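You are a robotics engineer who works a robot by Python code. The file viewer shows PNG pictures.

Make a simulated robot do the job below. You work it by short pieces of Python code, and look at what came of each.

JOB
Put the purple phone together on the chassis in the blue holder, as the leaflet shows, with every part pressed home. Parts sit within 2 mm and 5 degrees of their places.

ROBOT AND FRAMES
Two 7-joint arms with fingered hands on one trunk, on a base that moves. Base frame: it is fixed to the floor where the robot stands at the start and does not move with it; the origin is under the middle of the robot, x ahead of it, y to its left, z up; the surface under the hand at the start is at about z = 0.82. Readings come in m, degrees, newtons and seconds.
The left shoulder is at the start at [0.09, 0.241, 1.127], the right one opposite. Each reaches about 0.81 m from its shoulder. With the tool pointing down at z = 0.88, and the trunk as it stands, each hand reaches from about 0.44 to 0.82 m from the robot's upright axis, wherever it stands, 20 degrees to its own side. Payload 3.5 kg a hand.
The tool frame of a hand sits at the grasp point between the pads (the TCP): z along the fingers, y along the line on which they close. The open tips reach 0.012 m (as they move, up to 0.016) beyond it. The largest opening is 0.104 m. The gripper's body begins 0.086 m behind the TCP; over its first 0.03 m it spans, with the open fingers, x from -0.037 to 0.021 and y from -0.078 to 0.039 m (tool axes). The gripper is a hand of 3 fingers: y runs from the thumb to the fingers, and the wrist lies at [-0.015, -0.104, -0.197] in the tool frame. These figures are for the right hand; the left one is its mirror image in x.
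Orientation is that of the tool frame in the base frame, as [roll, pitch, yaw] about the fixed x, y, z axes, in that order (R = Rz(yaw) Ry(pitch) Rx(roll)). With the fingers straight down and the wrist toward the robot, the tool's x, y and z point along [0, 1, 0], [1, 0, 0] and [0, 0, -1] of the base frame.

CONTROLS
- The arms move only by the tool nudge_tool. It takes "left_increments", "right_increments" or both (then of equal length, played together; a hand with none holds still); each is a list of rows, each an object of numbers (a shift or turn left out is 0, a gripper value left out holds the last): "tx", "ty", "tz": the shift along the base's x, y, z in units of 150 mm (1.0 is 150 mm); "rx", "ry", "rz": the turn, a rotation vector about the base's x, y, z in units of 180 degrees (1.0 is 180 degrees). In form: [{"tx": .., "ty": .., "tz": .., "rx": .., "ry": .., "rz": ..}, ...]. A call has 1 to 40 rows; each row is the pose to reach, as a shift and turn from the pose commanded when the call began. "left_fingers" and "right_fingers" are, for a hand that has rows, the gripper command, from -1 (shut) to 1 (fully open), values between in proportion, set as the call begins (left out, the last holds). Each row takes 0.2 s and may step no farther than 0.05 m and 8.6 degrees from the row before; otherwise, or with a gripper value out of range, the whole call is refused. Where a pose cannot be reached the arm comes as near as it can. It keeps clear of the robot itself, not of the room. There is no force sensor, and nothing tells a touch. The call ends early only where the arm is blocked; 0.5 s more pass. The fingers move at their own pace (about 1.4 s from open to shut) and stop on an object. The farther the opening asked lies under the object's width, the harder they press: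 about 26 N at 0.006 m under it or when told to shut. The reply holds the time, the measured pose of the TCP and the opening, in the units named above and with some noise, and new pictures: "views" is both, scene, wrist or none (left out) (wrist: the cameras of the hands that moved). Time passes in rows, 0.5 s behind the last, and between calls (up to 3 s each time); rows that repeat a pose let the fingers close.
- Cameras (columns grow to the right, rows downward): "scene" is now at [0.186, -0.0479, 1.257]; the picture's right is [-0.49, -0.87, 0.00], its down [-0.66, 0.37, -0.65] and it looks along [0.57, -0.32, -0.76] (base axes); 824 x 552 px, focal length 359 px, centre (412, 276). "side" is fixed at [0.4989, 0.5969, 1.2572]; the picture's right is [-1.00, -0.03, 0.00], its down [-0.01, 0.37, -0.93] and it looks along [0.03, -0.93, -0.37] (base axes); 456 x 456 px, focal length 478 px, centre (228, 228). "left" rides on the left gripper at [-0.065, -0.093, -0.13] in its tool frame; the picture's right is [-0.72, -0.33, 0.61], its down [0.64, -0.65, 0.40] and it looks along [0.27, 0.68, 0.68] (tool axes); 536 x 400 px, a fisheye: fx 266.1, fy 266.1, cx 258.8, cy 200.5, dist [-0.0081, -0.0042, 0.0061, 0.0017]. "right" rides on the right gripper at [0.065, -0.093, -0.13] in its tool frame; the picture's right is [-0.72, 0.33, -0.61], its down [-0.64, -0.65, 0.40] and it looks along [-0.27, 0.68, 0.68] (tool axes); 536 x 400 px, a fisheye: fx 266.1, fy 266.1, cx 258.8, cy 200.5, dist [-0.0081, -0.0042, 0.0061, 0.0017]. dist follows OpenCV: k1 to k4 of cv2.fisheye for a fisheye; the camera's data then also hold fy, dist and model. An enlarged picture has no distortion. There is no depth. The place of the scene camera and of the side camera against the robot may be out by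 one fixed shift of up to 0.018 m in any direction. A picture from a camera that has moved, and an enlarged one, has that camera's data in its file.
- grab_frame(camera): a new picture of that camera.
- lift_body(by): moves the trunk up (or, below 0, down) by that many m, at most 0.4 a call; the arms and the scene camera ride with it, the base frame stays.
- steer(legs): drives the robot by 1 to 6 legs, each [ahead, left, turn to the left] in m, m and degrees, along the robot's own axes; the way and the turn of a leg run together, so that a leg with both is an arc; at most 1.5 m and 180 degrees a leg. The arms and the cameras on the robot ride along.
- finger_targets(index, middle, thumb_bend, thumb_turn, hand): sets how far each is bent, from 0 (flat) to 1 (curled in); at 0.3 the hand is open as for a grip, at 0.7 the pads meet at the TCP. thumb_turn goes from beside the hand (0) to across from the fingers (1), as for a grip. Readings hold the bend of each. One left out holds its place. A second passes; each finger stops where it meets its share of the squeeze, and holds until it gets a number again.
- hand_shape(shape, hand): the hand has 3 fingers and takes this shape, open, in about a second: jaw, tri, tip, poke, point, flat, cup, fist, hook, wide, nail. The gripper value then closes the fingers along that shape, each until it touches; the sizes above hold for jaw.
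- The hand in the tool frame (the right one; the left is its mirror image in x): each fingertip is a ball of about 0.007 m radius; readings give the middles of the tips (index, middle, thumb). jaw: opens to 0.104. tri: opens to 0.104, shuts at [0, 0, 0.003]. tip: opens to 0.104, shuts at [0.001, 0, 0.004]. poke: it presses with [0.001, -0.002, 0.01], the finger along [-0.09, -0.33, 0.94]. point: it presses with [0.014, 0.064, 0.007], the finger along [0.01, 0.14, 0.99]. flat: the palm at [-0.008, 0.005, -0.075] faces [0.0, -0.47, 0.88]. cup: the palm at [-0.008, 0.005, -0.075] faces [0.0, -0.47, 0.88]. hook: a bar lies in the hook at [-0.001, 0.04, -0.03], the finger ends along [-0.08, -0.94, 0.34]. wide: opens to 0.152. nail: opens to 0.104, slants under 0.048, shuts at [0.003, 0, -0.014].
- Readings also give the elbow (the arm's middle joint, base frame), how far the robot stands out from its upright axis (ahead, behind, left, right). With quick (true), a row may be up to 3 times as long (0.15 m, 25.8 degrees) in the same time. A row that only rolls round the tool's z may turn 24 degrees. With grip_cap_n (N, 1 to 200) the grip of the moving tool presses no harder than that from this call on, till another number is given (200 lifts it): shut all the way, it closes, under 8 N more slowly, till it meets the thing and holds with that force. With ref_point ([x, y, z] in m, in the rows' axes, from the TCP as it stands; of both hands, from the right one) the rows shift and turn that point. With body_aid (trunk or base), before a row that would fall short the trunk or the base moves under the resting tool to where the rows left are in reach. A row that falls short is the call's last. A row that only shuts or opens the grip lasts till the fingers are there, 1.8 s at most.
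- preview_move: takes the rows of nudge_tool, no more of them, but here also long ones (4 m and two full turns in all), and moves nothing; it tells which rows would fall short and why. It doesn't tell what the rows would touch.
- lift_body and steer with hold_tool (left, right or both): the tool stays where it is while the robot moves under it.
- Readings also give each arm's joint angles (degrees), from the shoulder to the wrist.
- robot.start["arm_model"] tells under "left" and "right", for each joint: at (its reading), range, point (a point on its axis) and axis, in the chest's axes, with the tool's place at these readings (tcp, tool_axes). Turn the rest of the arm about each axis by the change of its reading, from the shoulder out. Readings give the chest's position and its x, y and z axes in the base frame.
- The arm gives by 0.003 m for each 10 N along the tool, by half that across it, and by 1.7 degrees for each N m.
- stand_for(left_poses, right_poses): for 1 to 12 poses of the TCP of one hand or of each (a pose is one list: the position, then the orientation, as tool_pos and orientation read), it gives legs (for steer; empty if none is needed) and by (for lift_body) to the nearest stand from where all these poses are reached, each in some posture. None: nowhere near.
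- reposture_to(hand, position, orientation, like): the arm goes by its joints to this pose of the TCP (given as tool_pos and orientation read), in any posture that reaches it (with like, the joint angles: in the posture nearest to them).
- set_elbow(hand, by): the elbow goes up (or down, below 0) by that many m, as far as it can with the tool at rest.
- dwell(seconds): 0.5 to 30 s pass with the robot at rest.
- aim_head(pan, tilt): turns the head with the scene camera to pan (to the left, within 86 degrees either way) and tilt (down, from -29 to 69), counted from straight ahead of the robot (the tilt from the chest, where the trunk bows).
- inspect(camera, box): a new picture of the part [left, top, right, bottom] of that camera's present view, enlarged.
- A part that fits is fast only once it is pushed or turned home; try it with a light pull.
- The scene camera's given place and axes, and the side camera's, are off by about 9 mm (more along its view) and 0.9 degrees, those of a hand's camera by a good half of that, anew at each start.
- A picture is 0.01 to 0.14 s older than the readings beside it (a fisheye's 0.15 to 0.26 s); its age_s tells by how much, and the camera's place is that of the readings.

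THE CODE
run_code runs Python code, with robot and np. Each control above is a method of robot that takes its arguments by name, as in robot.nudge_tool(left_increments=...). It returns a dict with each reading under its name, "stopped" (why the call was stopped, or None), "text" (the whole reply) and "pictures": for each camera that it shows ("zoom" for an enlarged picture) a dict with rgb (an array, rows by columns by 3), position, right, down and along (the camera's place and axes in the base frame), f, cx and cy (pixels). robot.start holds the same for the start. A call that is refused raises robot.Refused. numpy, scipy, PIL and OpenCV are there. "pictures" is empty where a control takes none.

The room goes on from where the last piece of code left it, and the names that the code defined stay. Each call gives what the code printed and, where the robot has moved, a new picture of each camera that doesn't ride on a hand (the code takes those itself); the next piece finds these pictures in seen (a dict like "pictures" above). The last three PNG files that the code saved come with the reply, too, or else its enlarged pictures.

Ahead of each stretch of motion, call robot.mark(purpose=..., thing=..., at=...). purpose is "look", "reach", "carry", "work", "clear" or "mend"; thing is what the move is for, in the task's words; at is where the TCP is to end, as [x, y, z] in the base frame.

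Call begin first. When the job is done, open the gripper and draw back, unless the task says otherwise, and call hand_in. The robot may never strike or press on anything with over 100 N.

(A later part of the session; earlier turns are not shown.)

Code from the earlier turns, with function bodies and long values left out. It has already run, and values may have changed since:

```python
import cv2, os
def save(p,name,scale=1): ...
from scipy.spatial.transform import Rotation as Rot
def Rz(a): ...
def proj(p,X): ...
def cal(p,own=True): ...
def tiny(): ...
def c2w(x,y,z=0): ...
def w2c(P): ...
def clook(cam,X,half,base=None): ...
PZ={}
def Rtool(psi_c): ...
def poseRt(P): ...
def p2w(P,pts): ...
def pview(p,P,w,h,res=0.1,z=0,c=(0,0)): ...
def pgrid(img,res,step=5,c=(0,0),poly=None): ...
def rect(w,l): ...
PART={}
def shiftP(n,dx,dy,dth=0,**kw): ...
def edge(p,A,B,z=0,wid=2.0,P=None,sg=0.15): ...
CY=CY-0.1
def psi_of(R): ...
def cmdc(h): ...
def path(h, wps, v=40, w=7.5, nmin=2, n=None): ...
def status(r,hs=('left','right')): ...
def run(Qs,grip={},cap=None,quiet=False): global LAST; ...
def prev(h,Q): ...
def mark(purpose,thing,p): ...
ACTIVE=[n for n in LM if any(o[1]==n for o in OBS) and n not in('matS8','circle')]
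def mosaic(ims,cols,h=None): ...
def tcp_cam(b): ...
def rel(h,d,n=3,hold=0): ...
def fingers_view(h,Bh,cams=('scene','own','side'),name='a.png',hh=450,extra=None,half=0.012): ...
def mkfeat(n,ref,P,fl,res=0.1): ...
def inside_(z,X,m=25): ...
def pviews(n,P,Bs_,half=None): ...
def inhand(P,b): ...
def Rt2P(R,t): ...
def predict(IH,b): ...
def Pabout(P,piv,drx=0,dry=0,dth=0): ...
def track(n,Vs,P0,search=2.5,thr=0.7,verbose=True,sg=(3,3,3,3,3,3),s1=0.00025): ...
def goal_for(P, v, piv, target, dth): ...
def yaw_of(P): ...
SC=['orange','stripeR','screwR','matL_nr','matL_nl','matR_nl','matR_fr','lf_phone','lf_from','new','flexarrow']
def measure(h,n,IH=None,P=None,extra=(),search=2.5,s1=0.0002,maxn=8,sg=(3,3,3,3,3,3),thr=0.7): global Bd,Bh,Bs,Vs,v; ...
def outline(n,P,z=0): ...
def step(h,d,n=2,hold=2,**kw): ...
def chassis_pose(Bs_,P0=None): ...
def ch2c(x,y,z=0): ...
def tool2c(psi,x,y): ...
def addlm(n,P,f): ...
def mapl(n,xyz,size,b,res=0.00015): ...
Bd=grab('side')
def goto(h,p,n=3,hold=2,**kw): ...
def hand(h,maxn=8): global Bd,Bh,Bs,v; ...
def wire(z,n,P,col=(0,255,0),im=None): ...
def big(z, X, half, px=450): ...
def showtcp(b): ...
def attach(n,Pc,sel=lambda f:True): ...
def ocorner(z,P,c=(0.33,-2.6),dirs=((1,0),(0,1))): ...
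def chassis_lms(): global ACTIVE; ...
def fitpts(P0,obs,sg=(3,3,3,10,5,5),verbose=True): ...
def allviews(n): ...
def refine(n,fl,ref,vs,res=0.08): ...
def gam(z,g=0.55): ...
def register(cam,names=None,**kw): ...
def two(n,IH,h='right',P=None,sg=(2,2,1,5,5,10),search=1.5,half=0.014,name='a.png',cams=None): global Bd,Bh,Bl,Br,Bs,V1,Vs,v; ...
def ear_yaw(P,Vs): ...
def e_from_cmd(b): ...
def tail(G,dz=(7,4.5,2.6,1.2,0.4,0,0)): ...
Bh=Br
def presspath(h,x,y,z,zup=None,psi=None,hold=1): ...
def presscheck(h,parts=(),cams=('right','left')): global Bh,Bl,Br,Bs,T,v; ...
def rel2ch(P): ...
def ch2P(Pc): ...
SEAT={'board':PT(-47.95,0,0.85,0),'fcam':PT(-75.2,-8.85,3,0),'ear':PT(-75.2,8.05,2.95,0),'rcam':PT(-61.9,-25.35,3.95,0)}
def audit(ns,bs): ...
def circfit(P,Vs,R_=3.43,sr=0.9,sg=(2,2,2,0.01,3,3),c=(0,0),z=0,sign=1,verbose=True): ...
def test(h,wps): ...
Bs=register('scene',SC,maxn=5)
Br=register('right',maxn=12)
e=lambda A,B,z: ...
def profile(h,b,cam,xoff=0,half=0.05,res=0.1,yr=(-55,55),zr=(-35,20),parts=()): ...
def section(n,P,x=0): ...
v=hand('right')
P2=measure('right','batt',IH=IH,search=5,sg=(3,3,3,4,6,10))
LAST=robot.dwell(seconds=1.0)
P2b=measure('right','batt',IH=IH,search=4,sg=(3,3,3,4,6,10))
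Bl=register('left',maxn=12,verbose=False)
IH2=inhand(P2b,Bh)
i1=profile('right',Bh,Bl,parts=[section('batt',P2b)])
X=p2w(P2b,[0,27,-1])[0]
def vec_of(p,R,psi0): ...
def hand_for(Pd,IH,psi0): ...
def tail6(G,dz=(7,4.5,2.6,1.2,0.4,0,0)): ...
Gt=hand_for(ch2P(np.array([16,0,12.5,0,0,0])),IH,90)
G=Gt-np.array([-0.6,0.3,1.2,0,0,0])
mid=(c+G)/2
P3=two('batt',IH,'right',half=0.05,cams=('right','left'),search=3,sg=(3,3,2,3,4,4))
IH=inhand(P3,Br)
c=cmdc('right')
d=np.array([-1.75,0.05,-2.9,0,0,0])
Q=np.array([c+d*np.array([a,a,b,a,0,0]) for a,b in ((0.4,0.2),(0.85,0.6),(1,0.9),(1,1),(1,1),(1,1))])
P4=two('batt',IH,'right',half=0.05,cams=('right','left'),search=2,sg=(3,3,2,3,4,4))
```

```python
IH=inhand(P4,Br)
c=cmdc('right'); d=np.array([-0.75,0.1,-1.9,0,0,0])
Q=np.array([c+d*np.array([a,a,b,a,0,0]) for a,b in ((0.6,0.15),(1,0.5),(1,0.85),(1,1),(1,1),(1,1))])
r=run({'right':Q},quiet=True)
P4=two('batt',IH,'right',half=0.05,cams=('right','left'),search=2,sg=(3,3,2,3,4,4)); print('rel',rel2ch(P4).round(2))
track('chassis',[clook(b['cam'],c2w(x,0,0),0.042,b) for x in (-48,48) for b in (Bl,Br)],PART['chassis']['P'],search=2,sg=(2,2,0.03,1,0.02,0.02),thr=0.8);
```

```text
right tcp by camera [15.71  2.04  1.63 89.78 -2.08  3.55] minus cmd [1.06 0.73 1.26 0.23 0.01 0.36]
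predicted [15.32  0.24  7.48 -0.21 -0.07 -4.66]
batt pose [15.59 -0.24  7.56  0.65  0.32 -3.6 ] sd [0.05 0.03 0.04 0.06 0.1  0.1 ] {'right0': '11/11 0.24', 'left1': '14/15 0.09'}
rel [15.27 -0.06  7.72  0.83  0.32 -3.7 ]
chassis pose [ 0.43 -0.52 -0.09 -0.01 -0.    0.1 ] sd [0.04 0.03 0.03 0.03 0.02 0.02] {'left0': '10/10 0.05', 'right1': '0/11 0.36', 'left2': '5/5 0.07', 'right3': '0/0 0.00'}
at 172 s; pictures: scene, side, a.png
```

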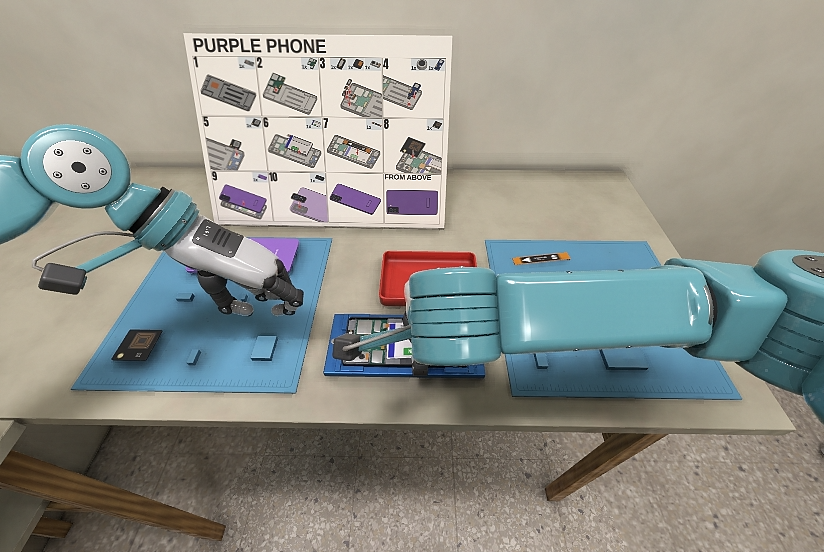

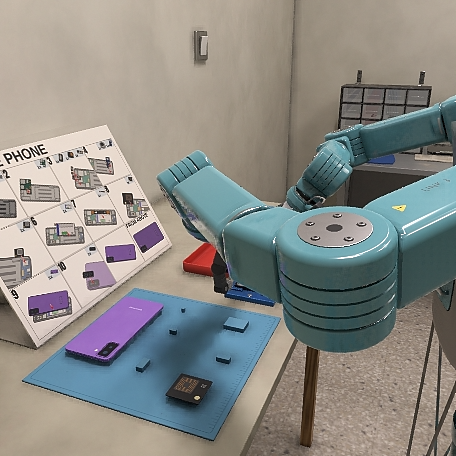

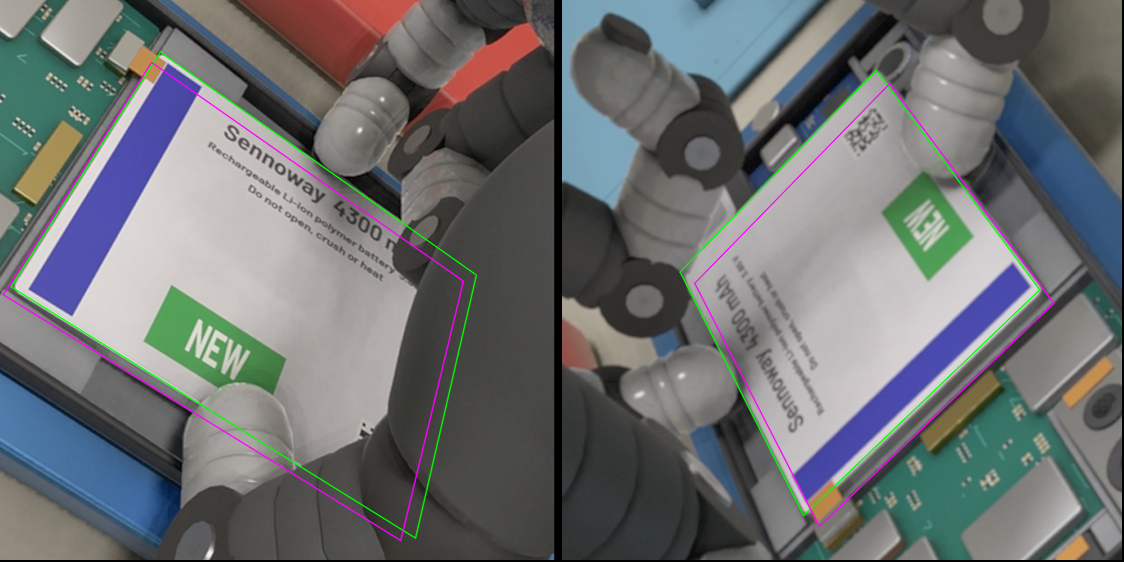

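```python
PART['chassis']['F']=[f for f in PART['chassis']['F'] if f.get('of')]
chassis_lms()
FIX=lambda:[n for n in ACTIVE if not n.startswith('ch_')]
def rechassis(cams=('left','right')):
    global Bl,Br,Bs
    Bl=register('left',FIX(),maxn=12); Br=register('right',FIX(),maxn=12); Bs=register('scene',SC,maxn=5,verbose=False)
    bs=[{'left':Bl,'right':Br,'scene':Bs}[c] for c in cams]
    for b in bs: track('chassis',[clook(b['cam'],c2w(x,0,0),0.042,b) for x in (-48,48)],PART['chassis']['P'],search=2,sg=(2,2,0.03,1,0.02,0.02),thr=0.8)
    return bs
bs=rechassis(('left','right','scene'))
Pc=chassis_pose(bs); chassis_lms()
P4=two('batt',IH,'right',P=P4,half=0.05,cams=('right','left'),search=2,sg=(3,3,2,3,4,4)); print('rel',rel2ch(P4).round(2))
ims=[]
for b in (Br,Bl):
    for pt in ((-42,23,0),(-39,-26,-2)):
        X=p2w(P4,pt)[0]; ims.append(gam(big(clook(b['cam'],X,0.016,b),X,0.013,440),0.7))
save(mosaic(ims,4),'a.png')
```

```text
left reg n 13 of 23 med 0.10 max 0.20 e [ 0.03 -0.02 -0.08] [-1.7  0.9  1.5] 
right reg n 6 of 8 med 0.02 max 0.07 e [ 0.02  0.01 -0.09] [ 1.1 -0.6  0.7] 
chassis pose [ 0.5  -0.52 -0.12  0.   -0.    0.09] sd [0.06 0.03 0.03 0.03 0.02 0.02] {'left0': '9/9 0.05', 'left1': '5/5 0.10'}
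chassis pose [ 0.33 -0.33 -0.12  0.09 -0.    0.11] sd [0.03 0.08 0.03 0.09 0.02 0.02] {'right0': '10/10 0.02', 'right1': '0/0 0.00'}
chassis pose [ 0.35 -0.35 -0.12  0.07 -0.    0.11] sd [0.06 0.21 0.03 0.18 0.02 0.02] {'scene0': '2/2 0.06', 'scene1': '0/0 0.00'}
chassis pose [ 0.37 -0.5  -0.06  0.01 -0.    0.11] sd [0.02 0.03 0.02 0.03 0.02 0.02] {'left0': '10/10 0.06', 'left1': '4/5 0.13', 'right2': '10/10 0.08', 'right3': '0/0 0.00', 'scene4': '2/2 0.07', 'scene5': '0/0 0.00'}
right tcp by camera [15.74  1.86  1.43 89.8  -2.01  3.51] minus cmd [1.08 0.54 1.06 0.25 0.09 0.33]
batt pose [15.7  -0.18  7.43  0.77  0.32 -3.79] sd [0.03 0.02 0.04 0.05 0.08 0.08] {'right0': '11/11 0.04', 'left1': '15/15 0.03'}
rel [15.32  0.32  7.52  0.77  0.32 -3.9 ]
at 172 s; pictures: a.png
```

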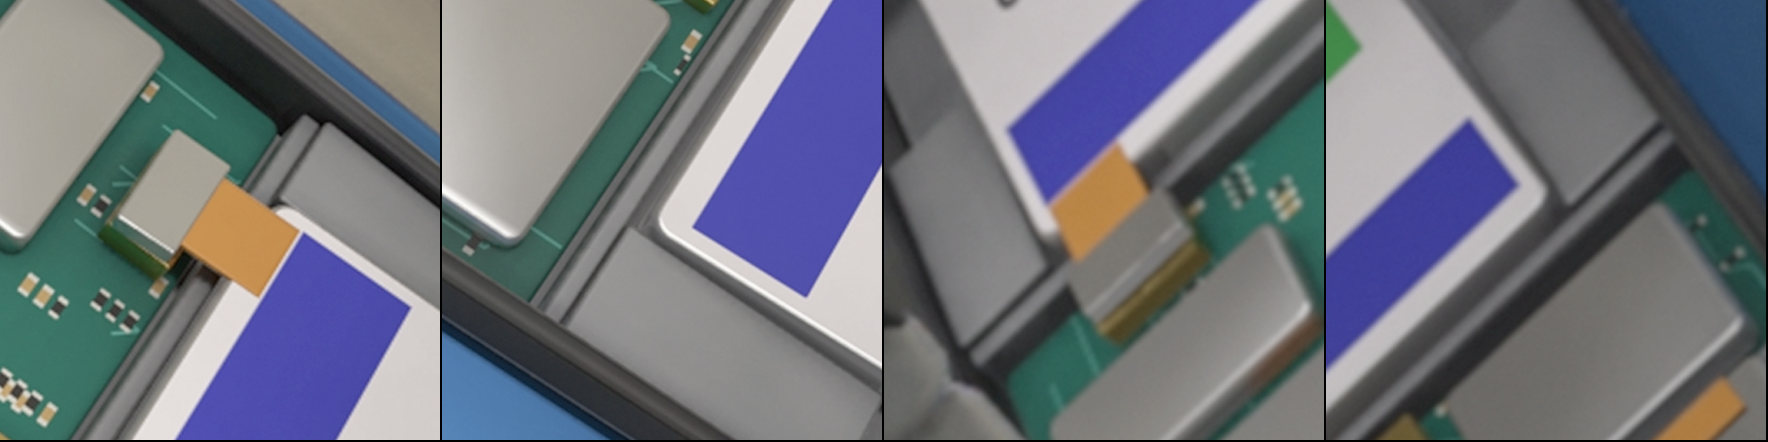

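```python
IH=inhand(P4,Br)
r=step('right',[0.3,-0.5,0,-0.4],n=2,hold=2)
bs=rechassis(('left','right')); Pc=chassis_pose(bs); chassis_lms()
P4=two('batt',IH,'right',half=0.05,cams=('right','left'),search=2,sg=(3,3,2,3,4,4)); print('rel',rel2ch(P4).round(2))
```

```text
left reg n 11 of 23 med 0.06 max 0.13 e [ 0.04  0.02 -0.09] [-1.8  1.   1.6] 
right reg n 6 of 8 med 0.03 max 0.05 e [-0.2  -0.    0.04] [ 0.4 -1.5  1.5] 
chassis pose [ 0.46 -0.55 -0.05 -0.   -0.    0.1 ] sd [0.06 0.03 0.03 0.03 0.02 0.02] {'left0': '9/9 0.05', 'left1': '5/5 0.05'}
chassis pose [ 0.35 -0.39 -0.06  0.1  -0.    0.11] sd [0.03 0.08 0.03 0.09 0.02 0.02] {'right0': '10/11 0.03', 'right1': '0/0 0.00'}
chassis pose [ 0.36 -0.54 -0.02  0.   -0.    0.11] sd [0.02 0.03 0.02 0.03 0.02 0.02] {'left0': '9/9 0.05', 'left1': '4/4 0.09', 'right2': '10/10 0.06', 'right3': '0/0 0.00'}
right tcp by camera [15.93  1.25  1.35 89.24 -2.46  3.57] minus cmd [ 0.97  0.43  0.98  0.09 -0.36  0.38]
predicted [15.87 -0.74  7.37  0.25 -0.16 -3.76]
batt pose [15.89 -0.59  7.26  0.13 -0.17 -3.95] sd [0.03 0.02 0.04 0.05 0.08 0.08] {'right0': '11/11 0.06', 'left1': '15/15 0.03'}
rel [15.52 -0.05  7.31  0.13 -0.17 -4.06]
at 173 s; pictures: scene, side, a.png
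```

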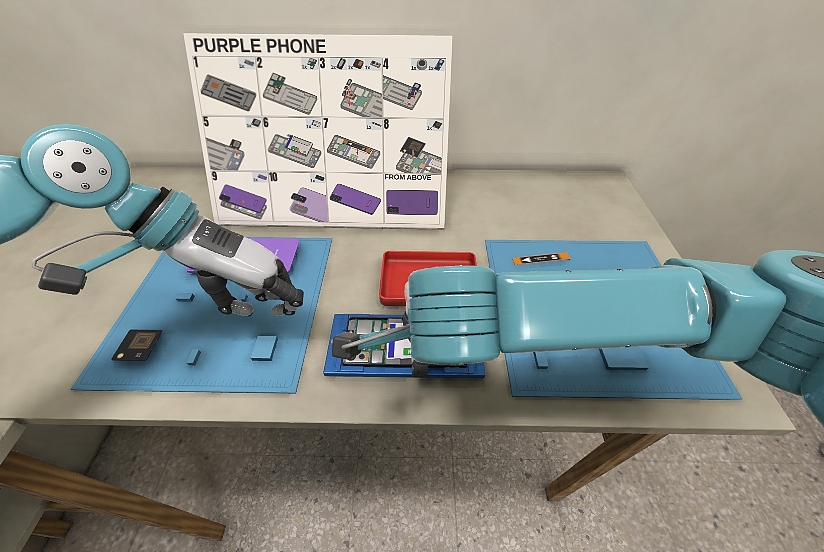

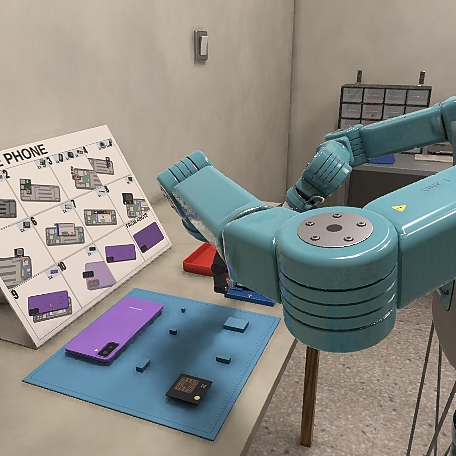

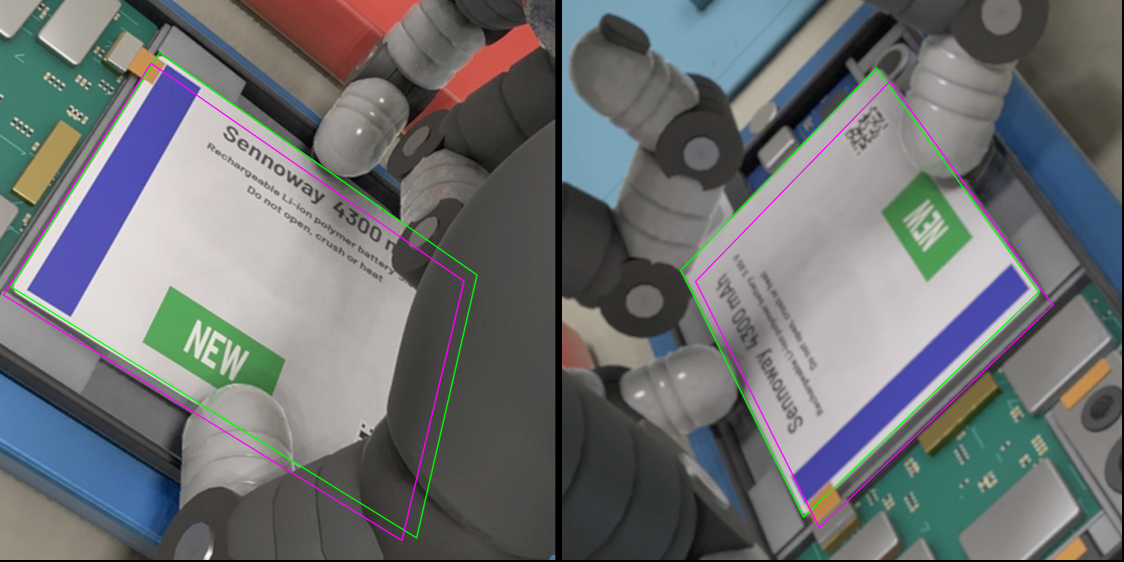

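```python
mark('clear','battery',[16,2,34])
r=step('right',[0,0,0],n=1,hold=3,grip={'right':52},cap=200); status(r,['right'])
bs=rechassis(('left','right')); Pc=chassis_pose(bs); chassis_lms()
P5=two('batt',IH,'right',P=ch2P(SEAT['batt']),half=0.05,cams=('right','left'),search=4,sg=(3,3,2,3,4,4)); print('rel',rel2ch(P5).round(2))
```

```text
right tcp [13.9  1.  -0.8] psi 89.4 cmd [15.   0.8  0.4 89.1 -2.1  3.2] w 51.1 tips [[-0.3, 32.6, -10.3], [-8.8, -3.8, -51.9], [-0.2, -34.6, -11.4]] bend [0.57, 0.96, 0.38, 1.0] q [80.0, 17.0, -88.0, 114.0, 35.0, -95.0, 96.0]
t 174.2 stopped None chest [0.087, -0.1264, 1.1319]
left reg n 12 of 23 med 0.07 max 0.19 e [ 0.03 -0.01 -0.08] [-1.7  0.8  1.4] 
right reg n 6 of 8 med 0.04 max 0.07 e [-0.13 -0.1  -0.03] [ 1.  -0.1 -0. ] 
chassis pose [ 0.51 -0.43 -0.01  0.01 -0.    0.1 ] sd [0.06 0.03 0.03 0.03 0.02 0.02] {'left0': '9/9 0.04', 'left1': '5/5 0.06'}
chassis pose [ 0.35 -0.32 -0.02  0.08 -0.    0.11] sd [0.03 0.08 0.03 0.09 0.02 0.02] {'right0': '10/10 0.03', 'right1': '0/0 0.00'}
chassis pose [ 0.39 -0.43  0.03  0.02 -0.    0.11] sd [0.03 0.03 0.02 0.03 0.02 0.02] {'left0': '9/9 0.02', 'left1': '5/5 0.05', 'right2': '11/11 0.06', 'right3': '0/0 0.00'}
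right tcp by camera [15.72  1.23  2.14 89.48 -2.22  3.58] minus cmd [ 0.76  0.42  1.77  0.34 -0.12  0.39]
batt pose [16.12 -0.54  4.17  0.04 -0.03  0.03] sd [0.03 0.02 0.04 0.05 0.08 0.08] {'right0': '11/11 0.04', 'left1': '15/15 0.04'}
rel [15.73 -0.11  4.17  0.01 -0.03 -0.08]
at 174 s; pictures: scene, side, a.png
```

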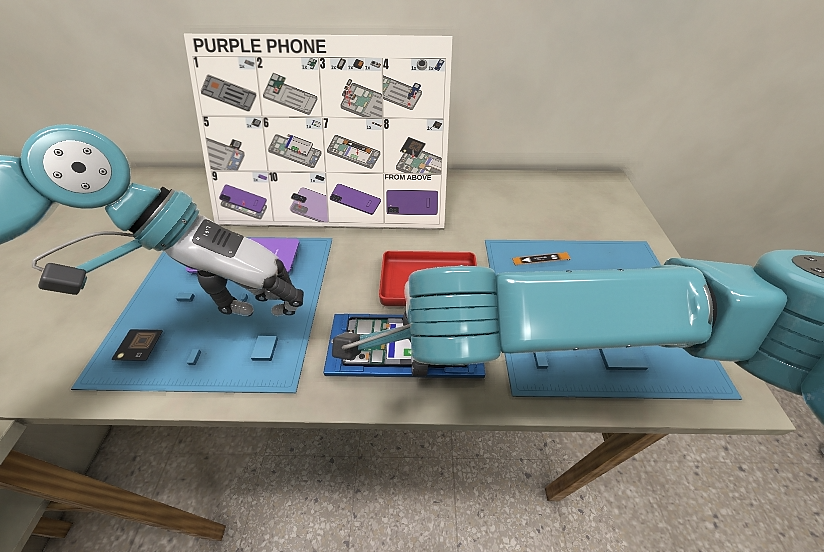

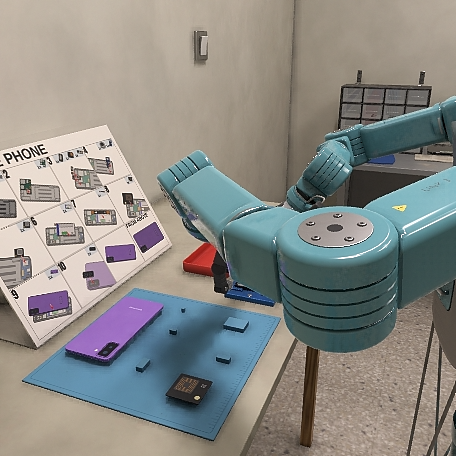

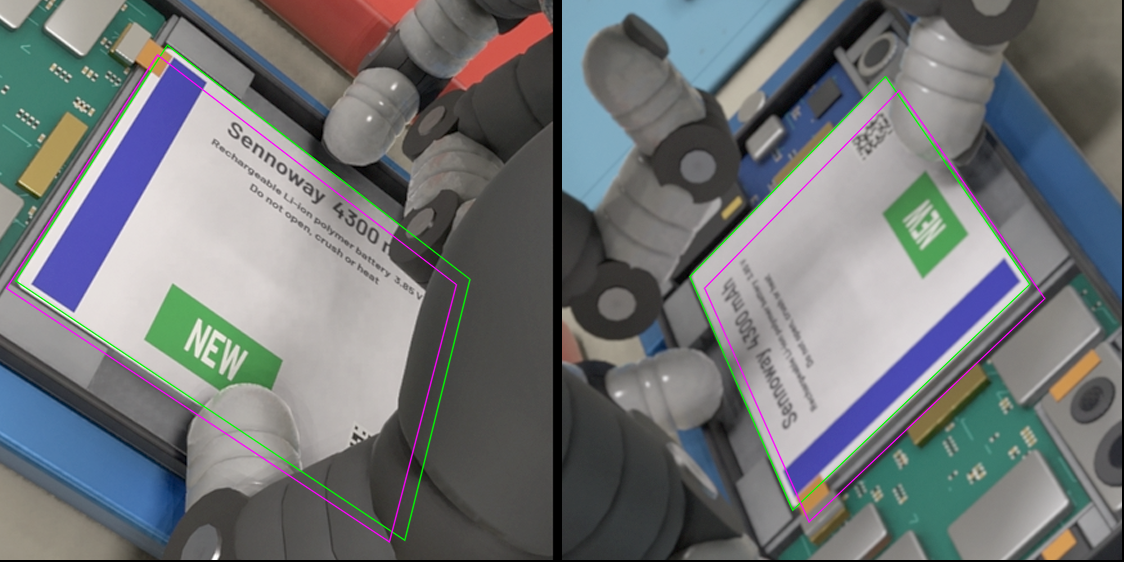

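```python
PBAT=P5.copy()
P=PART['flex']['P']; Bs=register('scene',SC,maxn=5); vs=allviews('flex')+[clook('scene',c2w(*P[:3]),0.056,Bs)]; print([z['cam'] for z in vs],[w2c(z['position']).round(0) for z in vs])
save(mosaic([pgrid(gam({'rgb':pview(v_,P,108,28,0.125)},0.7)['rgb'],0.125,5,poly=rect(PART['flex']['w'],PART['flex']['l'])) for v_ in vs],2),'a.png')
e1=p2w(P,[-42,0,0])[0]; e2=p2w(P,[42,0,0])[0]
save(mosaic([gam(big(clook('scene',e,0.02,Bs),e,0.016,560),0.7) for e in (e1,e2)]+[gam(big(cal(PZ[('flex','side')]),c2w(*P[:3]),0.03,560),0.7)],3),'b.png')
```

```text
scene reg n 5 of 5 med 0.03 max 0.04 e [ 0.01 -0.   -0.  ] [ 1.5 -1.   0.9] 
['scene', 'right', 'scene', 'left', 'right', 'scene'] [array([ -94., -316.,  422.]), array([ 51., -78., 385.]), array([  12., -253.,  422.]), array([ 47., -79., 528.]), array([280., -86., 385.]), array([  13., -254.,  423.])]
at 174 s; pictures: a.png, b.png
```

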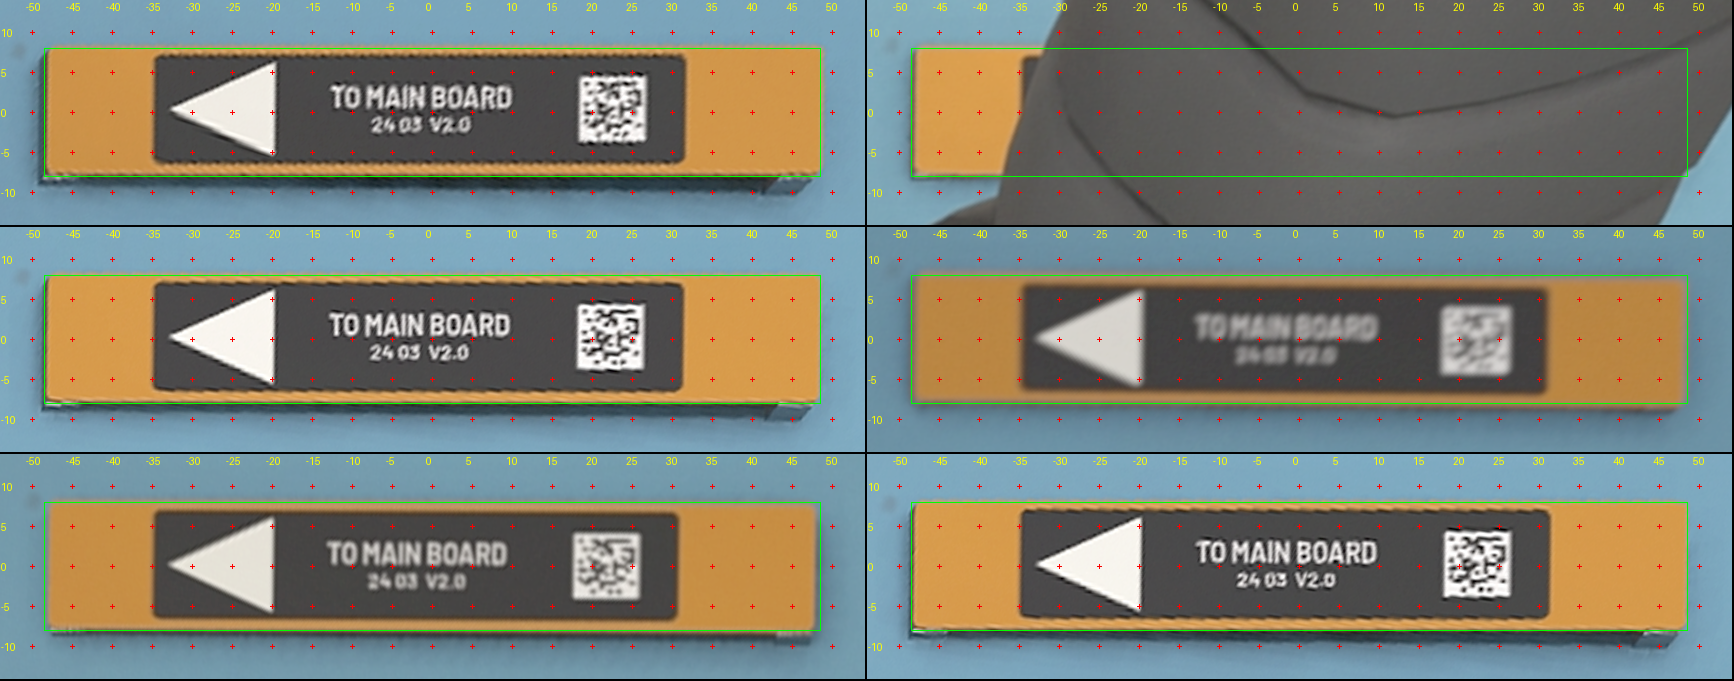

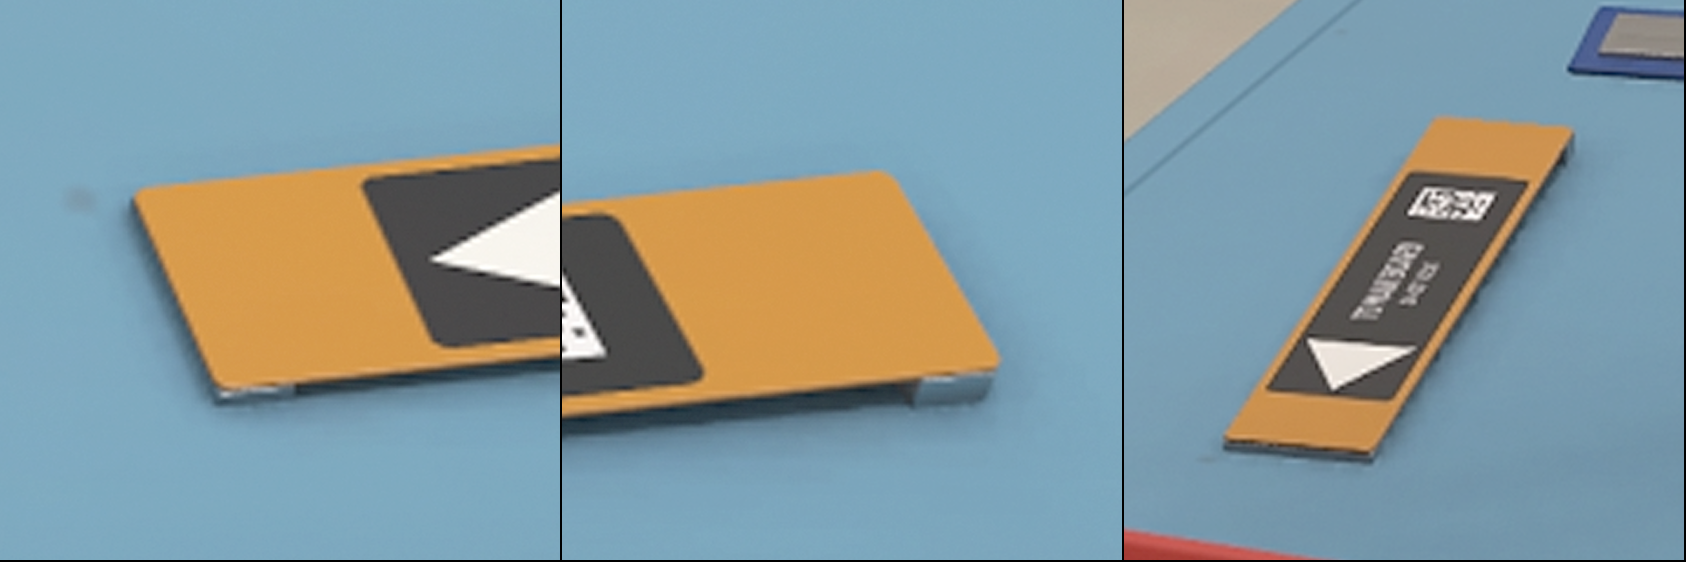

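```python
vf=[vs[0],vs[2],vs[3],vs[4],vs[5],cal(PZ[('flex','side')])]
fl=[(-31,0.2,0,7),(-21,3.8,0,5.5),(-21,-3.3,0,5.5),(-8,0.5,0,8),(0,0.3,0,8),(7,0.5,0,8),(22.3,0.3,0,10),(-33.5,4.8,0,4.6),(-33.5,-4.4,0,4.6),(30,4.8,0,4.6),(30,-4.4,0,4.6)]
PF=PART['flex']['P']
for i in range(3):
    mkfeat('flex',vs[5],PF,fl,0.1); P2,ob=track('flex',vf,PF,search=1.5,sg=(2,2,2,0.5,0.05,3),verbose=i==2,thr=0.7); PF[:]=P2
mkfeat('flex',vs[5],PF,fl,0.1)
for z in (vs[2],vs[4],vs[5]):
    e=lambda A,B,zz=0:edge(z,np.array(A,float),np.array(B,float),zz,4.0,PF)
    print(z['cam'],'right',[e((47,y),(50,y))[0].round(2) for y in (-3,3)],'left',[e((-46.8,y),(-49.6,y))[0].round(2) for y in (-3,3)],'far',[e((x,7.0),(x,9))[1].round(2) for x in (-41,38)],'near',[e((x,-6.8),(x,-9))[1].round(2) for x in (-39,37)])
save(mosaic([pgrid(gam({'rgb':pview(v_,PF,108,28,0.125)},0.7)['rgb'],0.125,5,poly=rect(PART['flex']['w'],PART['flex']['l'])) for v_ in vf],2),'a.png')
# side elevation along the near edge
def elev(z,P,y,xr=(-52,52),zr=(-4,2),res=0.06):
    xs=np.arange(xr[0],xr[1],res); zs=np.arange(zr[1],zr[0],-res/3); XX,ZZ_=np.meshgrid(xs,zs)
    uv=proj(z,p2w(P,np.c_[XX.ravel(),np.full(XX.size,y),ZZ_.ravel()])).astype(np.float32); im=cv2.remap(gam(z,0.7)['rgb'],uv[:,0].reshape(XX.shape),uv[:,1].reshape(XX.shape),cv2.INTER_CUBIC)
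    for k in np.arange(np.ceil(zr[0]),zr[1]): r_=int((zr[1]-k)/(res/3)); im[r_:r_+1,::20]=(255,0,0)
    for k in range(int(np.ceil(xr[0]/5))*5,int(xr[1]),5): im[:10,int((k-xr[0])/res)]=(255,255,0)
    return im
save(mosaic([elev(z,PF,-7.9) for z in (vs[0],vs[5],vs[4])],1),'b.png')
```

```text
flex pose [222.86 166.59  -6.79   8.47  -0.03  -0.53] sd [0.02 0.03 0.03 0.05 0.05 0.05] {'scene0': '11/11 0.07', 'scene1': '11/11 0.05', 'left2': '5/10 0.23', 'right3': '10/11 0.12', 'scene4': '11/11 0.04', 'side5': '11/11 0.11'}
scene right [np.float64(47.92), np.float64(47.94)] left [np.float64(-48.04), np.float64(-48.02)] far [np.float64(8.19), np.float64(8.17)] near [np.float64(-7.83), np.float64(-7.86)]
right right [np.float64(47.93), np.float64(47.95)] left [np.float64(-47.8), np.float64(-47.78)] far [np.float64(8.15), np.float64(8.07)] near [np.float64(-7.86), np.float64(-8.0)]
scene right [np.float64(47.88), np.float64(47.89)] left [np.float64(-48.06), np.float64(-48.03)] far [np.float64(8.13), np.float64(8.13)] near [np.float64(-7.82), np.float64(-7.89)]
at 174 s; pictures: a.png, b.png
```

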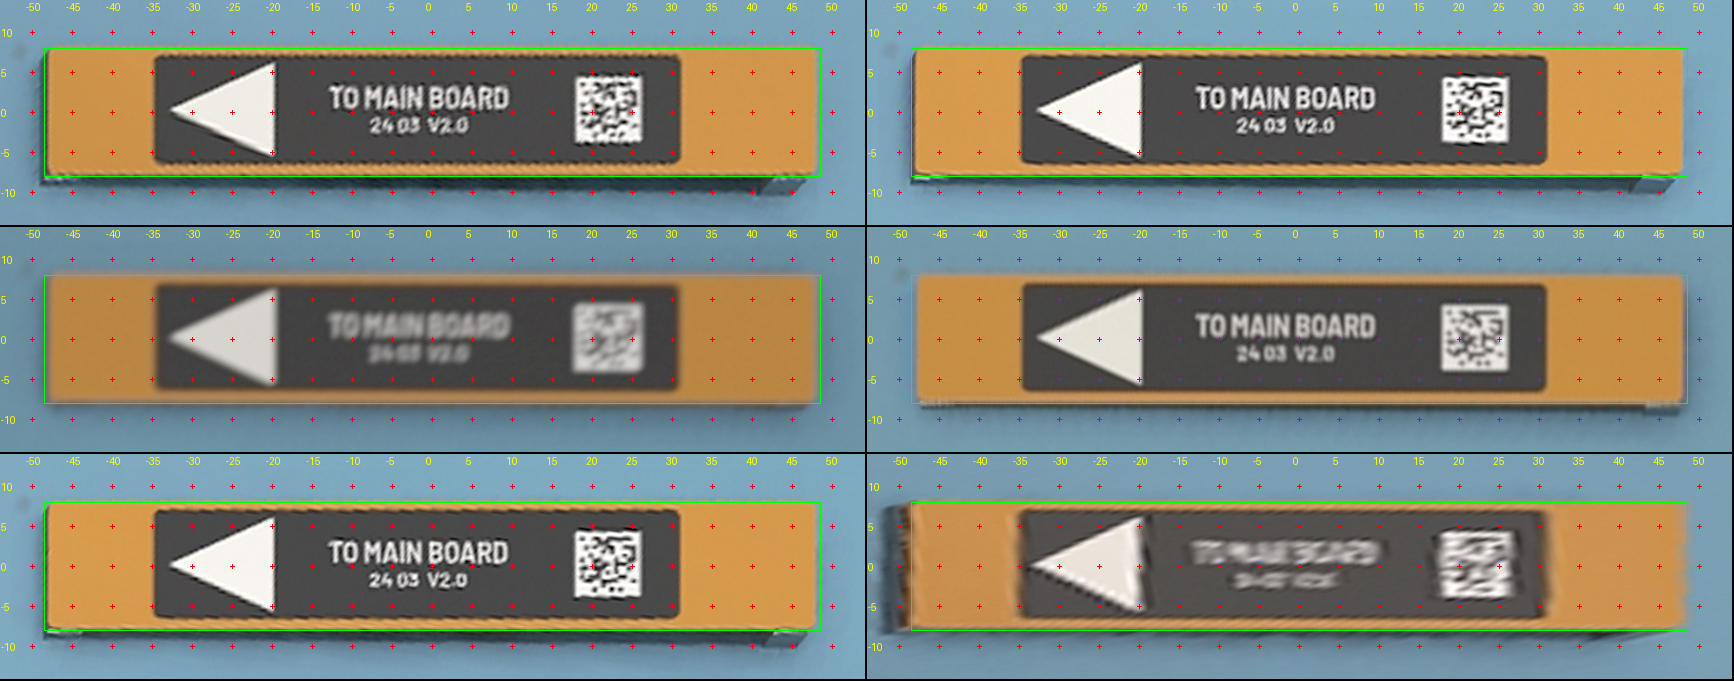

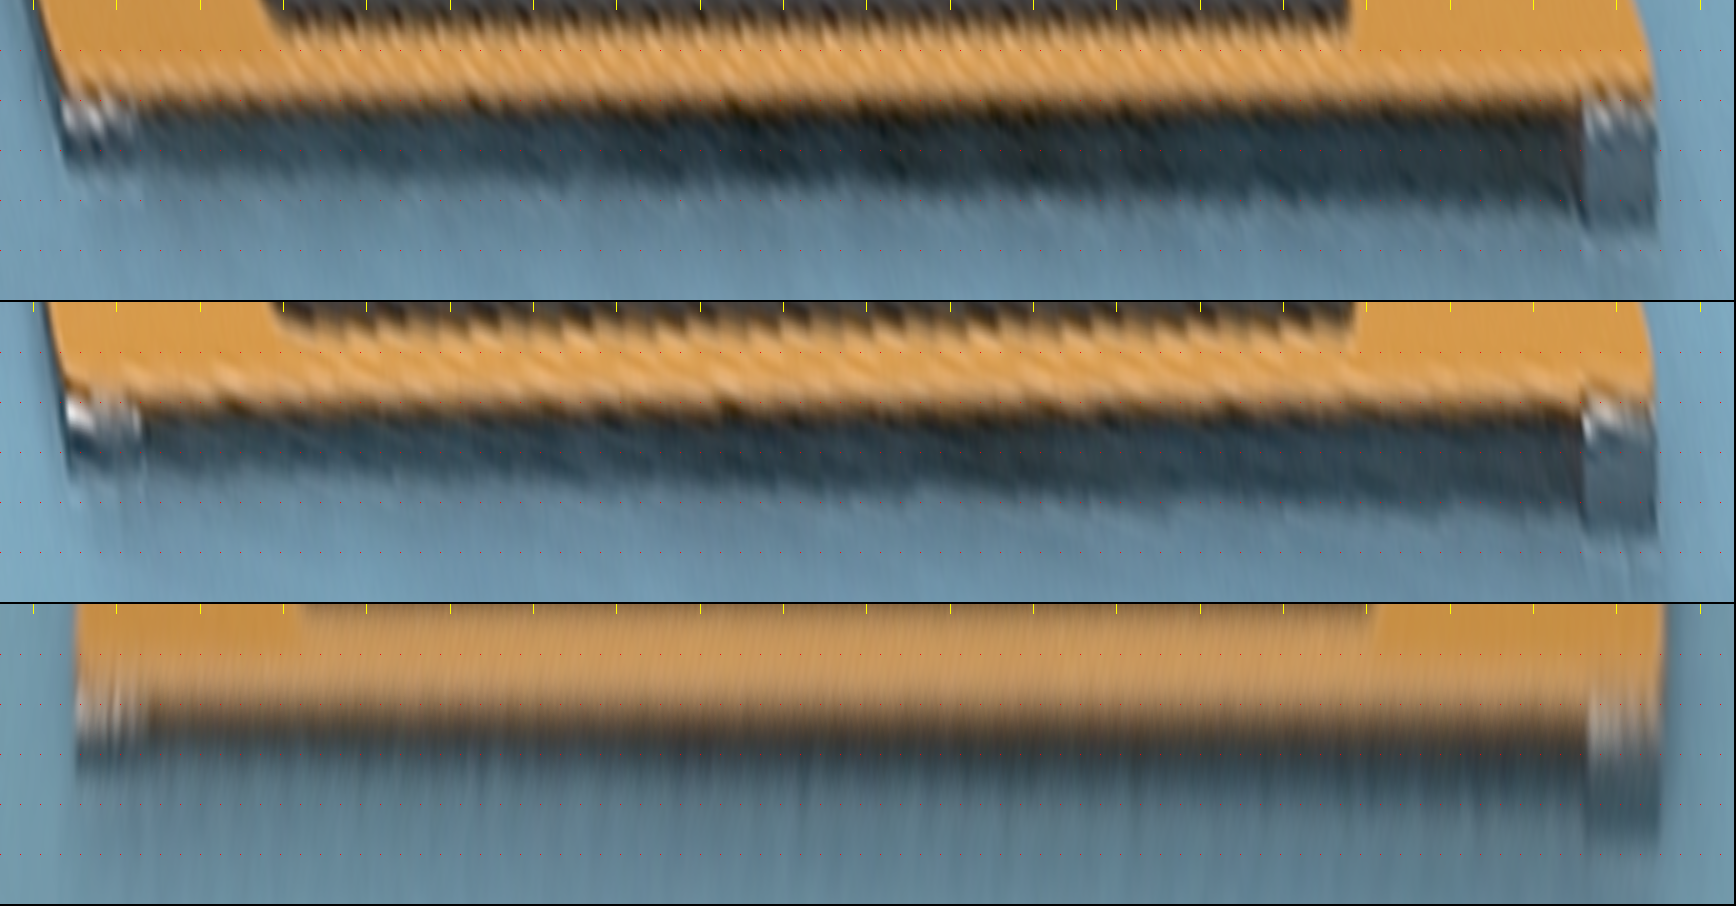

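```python
shiftP('flex',-0.04,0.14,0,w=95.9,l=16.0,t=0.35); PF=PART['flex']['P']; mkfeat('flex',vs[5],PF,fl,0.1); FLF=fl
SEAT['flex']=np.array([15.6,-4.6,4.52,0,0,0])
psi=PF[3]+90; o=tool2c(psi,2.9,-1.0); g=PF[:2]-o; print(psi,g)
G=np.array([g[0],g[1]-0.3,-9.5,psi,0,0]); c=cmdc('right')
QR=np.r_[path('right',[c+[0,0,12,0,0,0],[70,30,34,92,-1,1.5],G+[-3,-3,11,0,0,0]],v=38),tail6(G)]
t=ch2c(16,0); o=tool2c(0,-2.7,0.5); tx,ty=t[0]-o[0]-1.0,t[1]-o[1]
QL=np.r_[np.repeat([cmdc('left')],5,0),path('left',[[-40,3,40,0],[tx,ty,23,0]],v=34),[[tx,ty,z,0,0,0] for z in (19,16,13.5,11.3,9.8,9.4,9.4,9.4)]]
print(len(QR),len(QL))
for k in range(0,max(len(QL),len(QR)),2):
    a=QL[min(k,len(QL)-1)]; b=QR[min(k,len(QR)-1)]; print(k,a[:4].round(0),b[:4].round(0),'right cam',(b[:2]+tool2c(b[3],65,-93)).round(0))
mark('work','battery',[tx,ty,15])
LAST=robot.hand_shape(shape='poke',hand='left')
r=run({'left':QL,'right':QR},{'right':20})
Bl=register('left',FIX(),maxn=12); Bs=register('scene',SC,maxn=5); vl=showtcp(Bl)
Pc=chassis_pose([Bs,Bl]); chassis_lms(); o=audit(['batt'],[Bs,Bl]); tiny()
```

```text
98.47401830203191 [225.5234 168.1415]
17 21
0 [-178.    5.   52.    0.] [15.  1.  9. 89.] right cam [-51. -91.]
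2 [-178.    5.   52.    0.] [63. 26. 34. 92.] right cam [  0. -69.]
4 [-178.    5.   52.    0.] [122.  67.  32.  94.] right cam [ 64. -30.]
6 [-145.    5.   51.    0.] [175. 115.  22.  97.] right cam [121.  15.]
8 [-80.   4.  46.   0.] [217. 159.   5.  98.] right cam [166.  57.]
10 [-16.   3.  34.   0.] [226. 168.  -2.  98.] right cam [175.  66.]
12 [15.  2. 23.  0.] [226. 168.  -7.  98.] right cam [175.  66.]
14 [15.  2. 16.  0.] [226. 168.  -9.  98.] right cam [175.  66.]
16 [15.  2. 11.  0.] [226. 168. -10.  98.] right cam [175.  66.]
18 [15.  2.  9.  0.] [226. 168. -10.  98.] right cam [175.  66.]
20 [15.  2.  9.  0.] [226. 168. -10.  98.] right cam [175.  66.]
left tcp [19.8  2.6 14.5] psi 0.0 cmd [14.9  2.3  9.4  0.   0.   0. ] w 0.0 tips [[-1.9, -1.0, 3.5], [9.6, -3.1, -46.5], [-5.9, -3.1, -40.6]] bend [0.71, 0.93, 1.0, 1.0] q [83.0, 28.0, -82.0, 98.0, 89.0, -57.0, -26.0]
right tcp [226.9 168.2  -8.8] psi 98.4 cmd [225.5 167.8  -9.5  98.5   0.    0. ] w 20.0 tips [[3.3, 17.1, -13.8], [-8.4, -3.2, -46.9], [1.3, -18.8, -14.5]] bend [0.72, 0.93, 0.5, 1.0] q [84.0, 43.0, -85.0, 90.0, 50.0, -57.0, 50.0]
t 180.3 stopped None chest [0.0852, -0.127, 1.1329]
left reg n 11 of 12 med 0.10 max 0.25 e [ 0.06 -0.01  0.07] [-1.1  0.1 -0.3] 
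scene reg n 5 of 5 med 0.01 max 0.02 e [ 0.01 -0.    0.  ] [ 1.5 -1.   1.1] 
left tcp by camera [18.49  3.3  15.56  0.1   0.5  -0.31] minus cmd [ 3.6   1.03  6.16  0.1   0.5  -0.31]
chassis pose [ 0.27 -0.49  0.01  0.02 -0.    0.1 ] sd [0.02 0.02 0.03 0.02 0.02 0.02] {'scene0': '10/11 0.08', 'scene1': '7/7 0.04', 'left2': '7/10 0.26', 'left3': '4/4 0.10'}
batt [15.55  0.3   4.1   0.14  0.17  0.16] off seat [-0.45  0.3   0.    0.14] 17
at 180 s; pictures: scene, side, t.png
```

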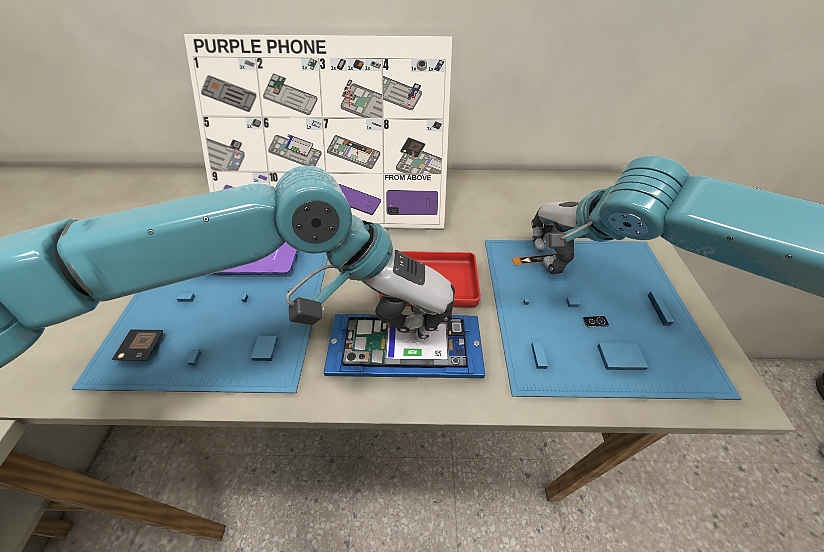

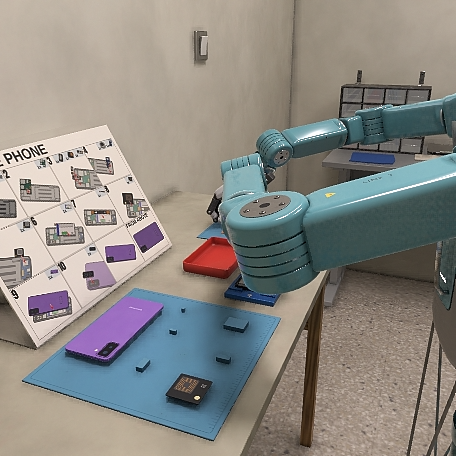

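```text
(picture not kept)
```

```python
def flat(n,b,z=None):
    # planar pose of a part and of the chassis from one camera
    Pc_,_=track('chassis',[clook(b['cam'],c2w(x,0,0),0.042,b) for x in (-48,48)],PART['chassis']['P'],search=2,sg=(2,2,0.01,1,0.005,0.005),thr=0.8,verbose=False); PART['chassis']['P']=Pc_
    P0=ch2P(SEAT[n]); P,ob=track(n,pviews(n,P0,[b]),P0,search=1.8,sg=(2,2,0.01,3,0.005,0.005),verbose=False,s1=0.0002); print('chassis',Pc_[[0,1,3]].round(2),n,rel2ch(P)[[0,1,3]].round(2),len(ob)); return rel2ch(P)
SEAT['batt'][2]=4.15; PART['chassis']['P'][2]=-0.05
a0=flat('batt',Bs)
c=cmdc('left')
Q=np.array([[c[0]+dx,c[1]+dy,z,0,0,0] for dx,dy,z in ((0,0,11.2),(0.3,-0.6,12),(0.8,-1.8,12),(1.3,-3,12),(1.5,-3.6,12),(1.5,-3.6,12),(1.5,-3.6,12))])
r=run({'left':Q})
Bl=register('left',FIX(),maxn=12); Bs=register('scene',SC,maxn=5); vl=showtcp(Bl)
a1=flat('batt',Bs); tiny()
```

```text
chassis [ 0.32 -0.46  0.04] batt [15.56  0.24  0.01] 7
left tcp [19.   2.  13.9] psi 0.1 cmd [16.4 -1.3 12.   0.   0.   0. ] w 0.0 tips [[-2.6, 1.3, 2.8], [9.6, -3.1, -46.5], [-5.9, -3.1, -40.6]] bend [0.71, 0.93, 1.0, 1.0] q [83.0, 28.0, -82.0, 99.0, 88.0, -57.0, -25.0]
t 182.2 stopped None chest [0.0854, -0.1267, 1.1329]
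left NOT registered []
left reg n 14 of 17 med 0.07 max 0.28 e [ 0.03 -0.12 -0.07] [-1.1 -0.7  1.6] 
scene reg n 5 of 5 med 0.01 max 0.01 e [0.01 0.   0.  ] [ 1.5 -1.1  1. ] 
left tcp by camera [18.98  0.99 15.48  0.17  0.45 -0.2 ] minus cmd [ 2.6   2.32  3.48  0.17  0.45 -0.2 ]
chassis [ 0.33 -0.45  0.05] batt [15.58  0.23 -0.02] 7
at 182 s; pictures: scene, side, t.png
```

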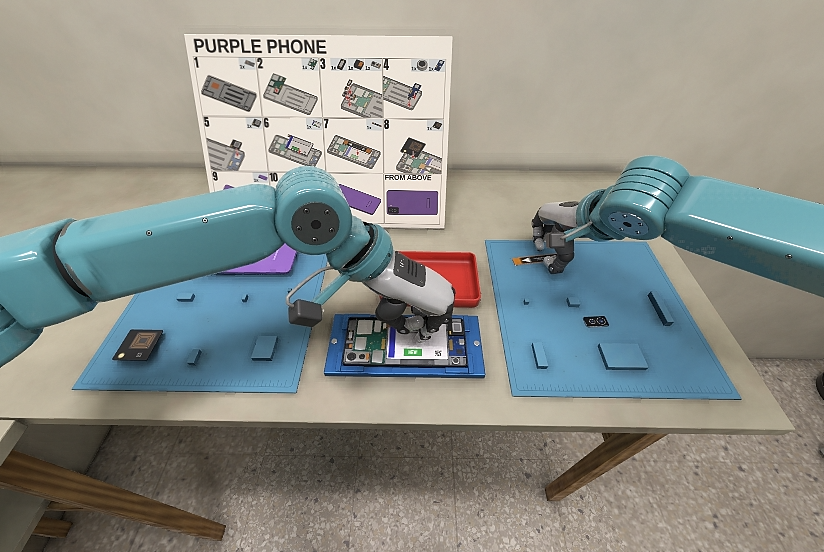

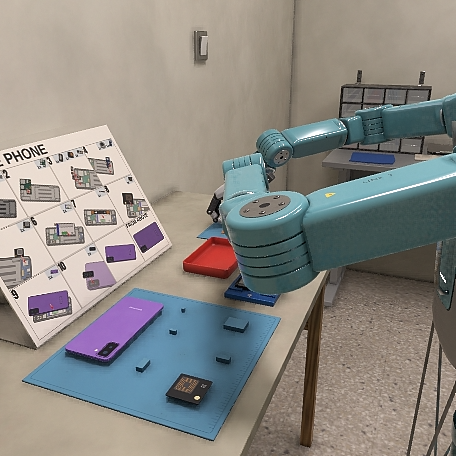

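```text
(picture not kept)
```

```python
SEAT['batt']=np.array([15.57,0.23,4.15,0,0,0])
for n_ in ('flexarrow',):
    if n_ in ACTIVE: ACTIVE.remove(n_)
    if n_ in SC: SC.remove(n_)
print(SC)
PF1=measure('right','flex',P=PF.copy(),sg=(2,2,0.1,2,0.1,0.1))
X=c2w(*PF[:3])
i1=profile('right',Bh,Bd,xoff=3,half=0.03,res=0.07,yr=(-28,28),zr=(-25,8),parts=[section('flex',PF)])
save(mosaic([i1,gam(big(clook('right',X,0.026,Bh),X,0.024,472),0.7),gam(big(clook('scene',X,0.028,Bs),X,0.024,472),0.7)],3),'a.png')
```

```text
['screwR', 'matL_nr', 'matL_nl', 'matR_nl', 'matR_fr', 'lf_phone', 'lf_from']
right NOT registered ['matR_fl']
right reg n 4 of 4 med 0.01 max 0.03 e [ 0.01  0.05 -0.05] [ 1.7 -0.1  0.9] WEAK
right tcp by camera [226.51 167.75  -7.81  98.39  -0.4    0.25] minus cmd [ 0.99 -0.09  1.69 -0.09 -0.4   0.25]
flex pose [222.85 166.77  -6.82   8.42  -0.04  -0.55] sd [0.04 0.08 0.08 0.09 0.1  0.08] {'scene0': '8/8 0.04', 'right1': '10/10 0.09', 'side2': '0/0 0.00'}
at 182 s; pictures: a.png
```

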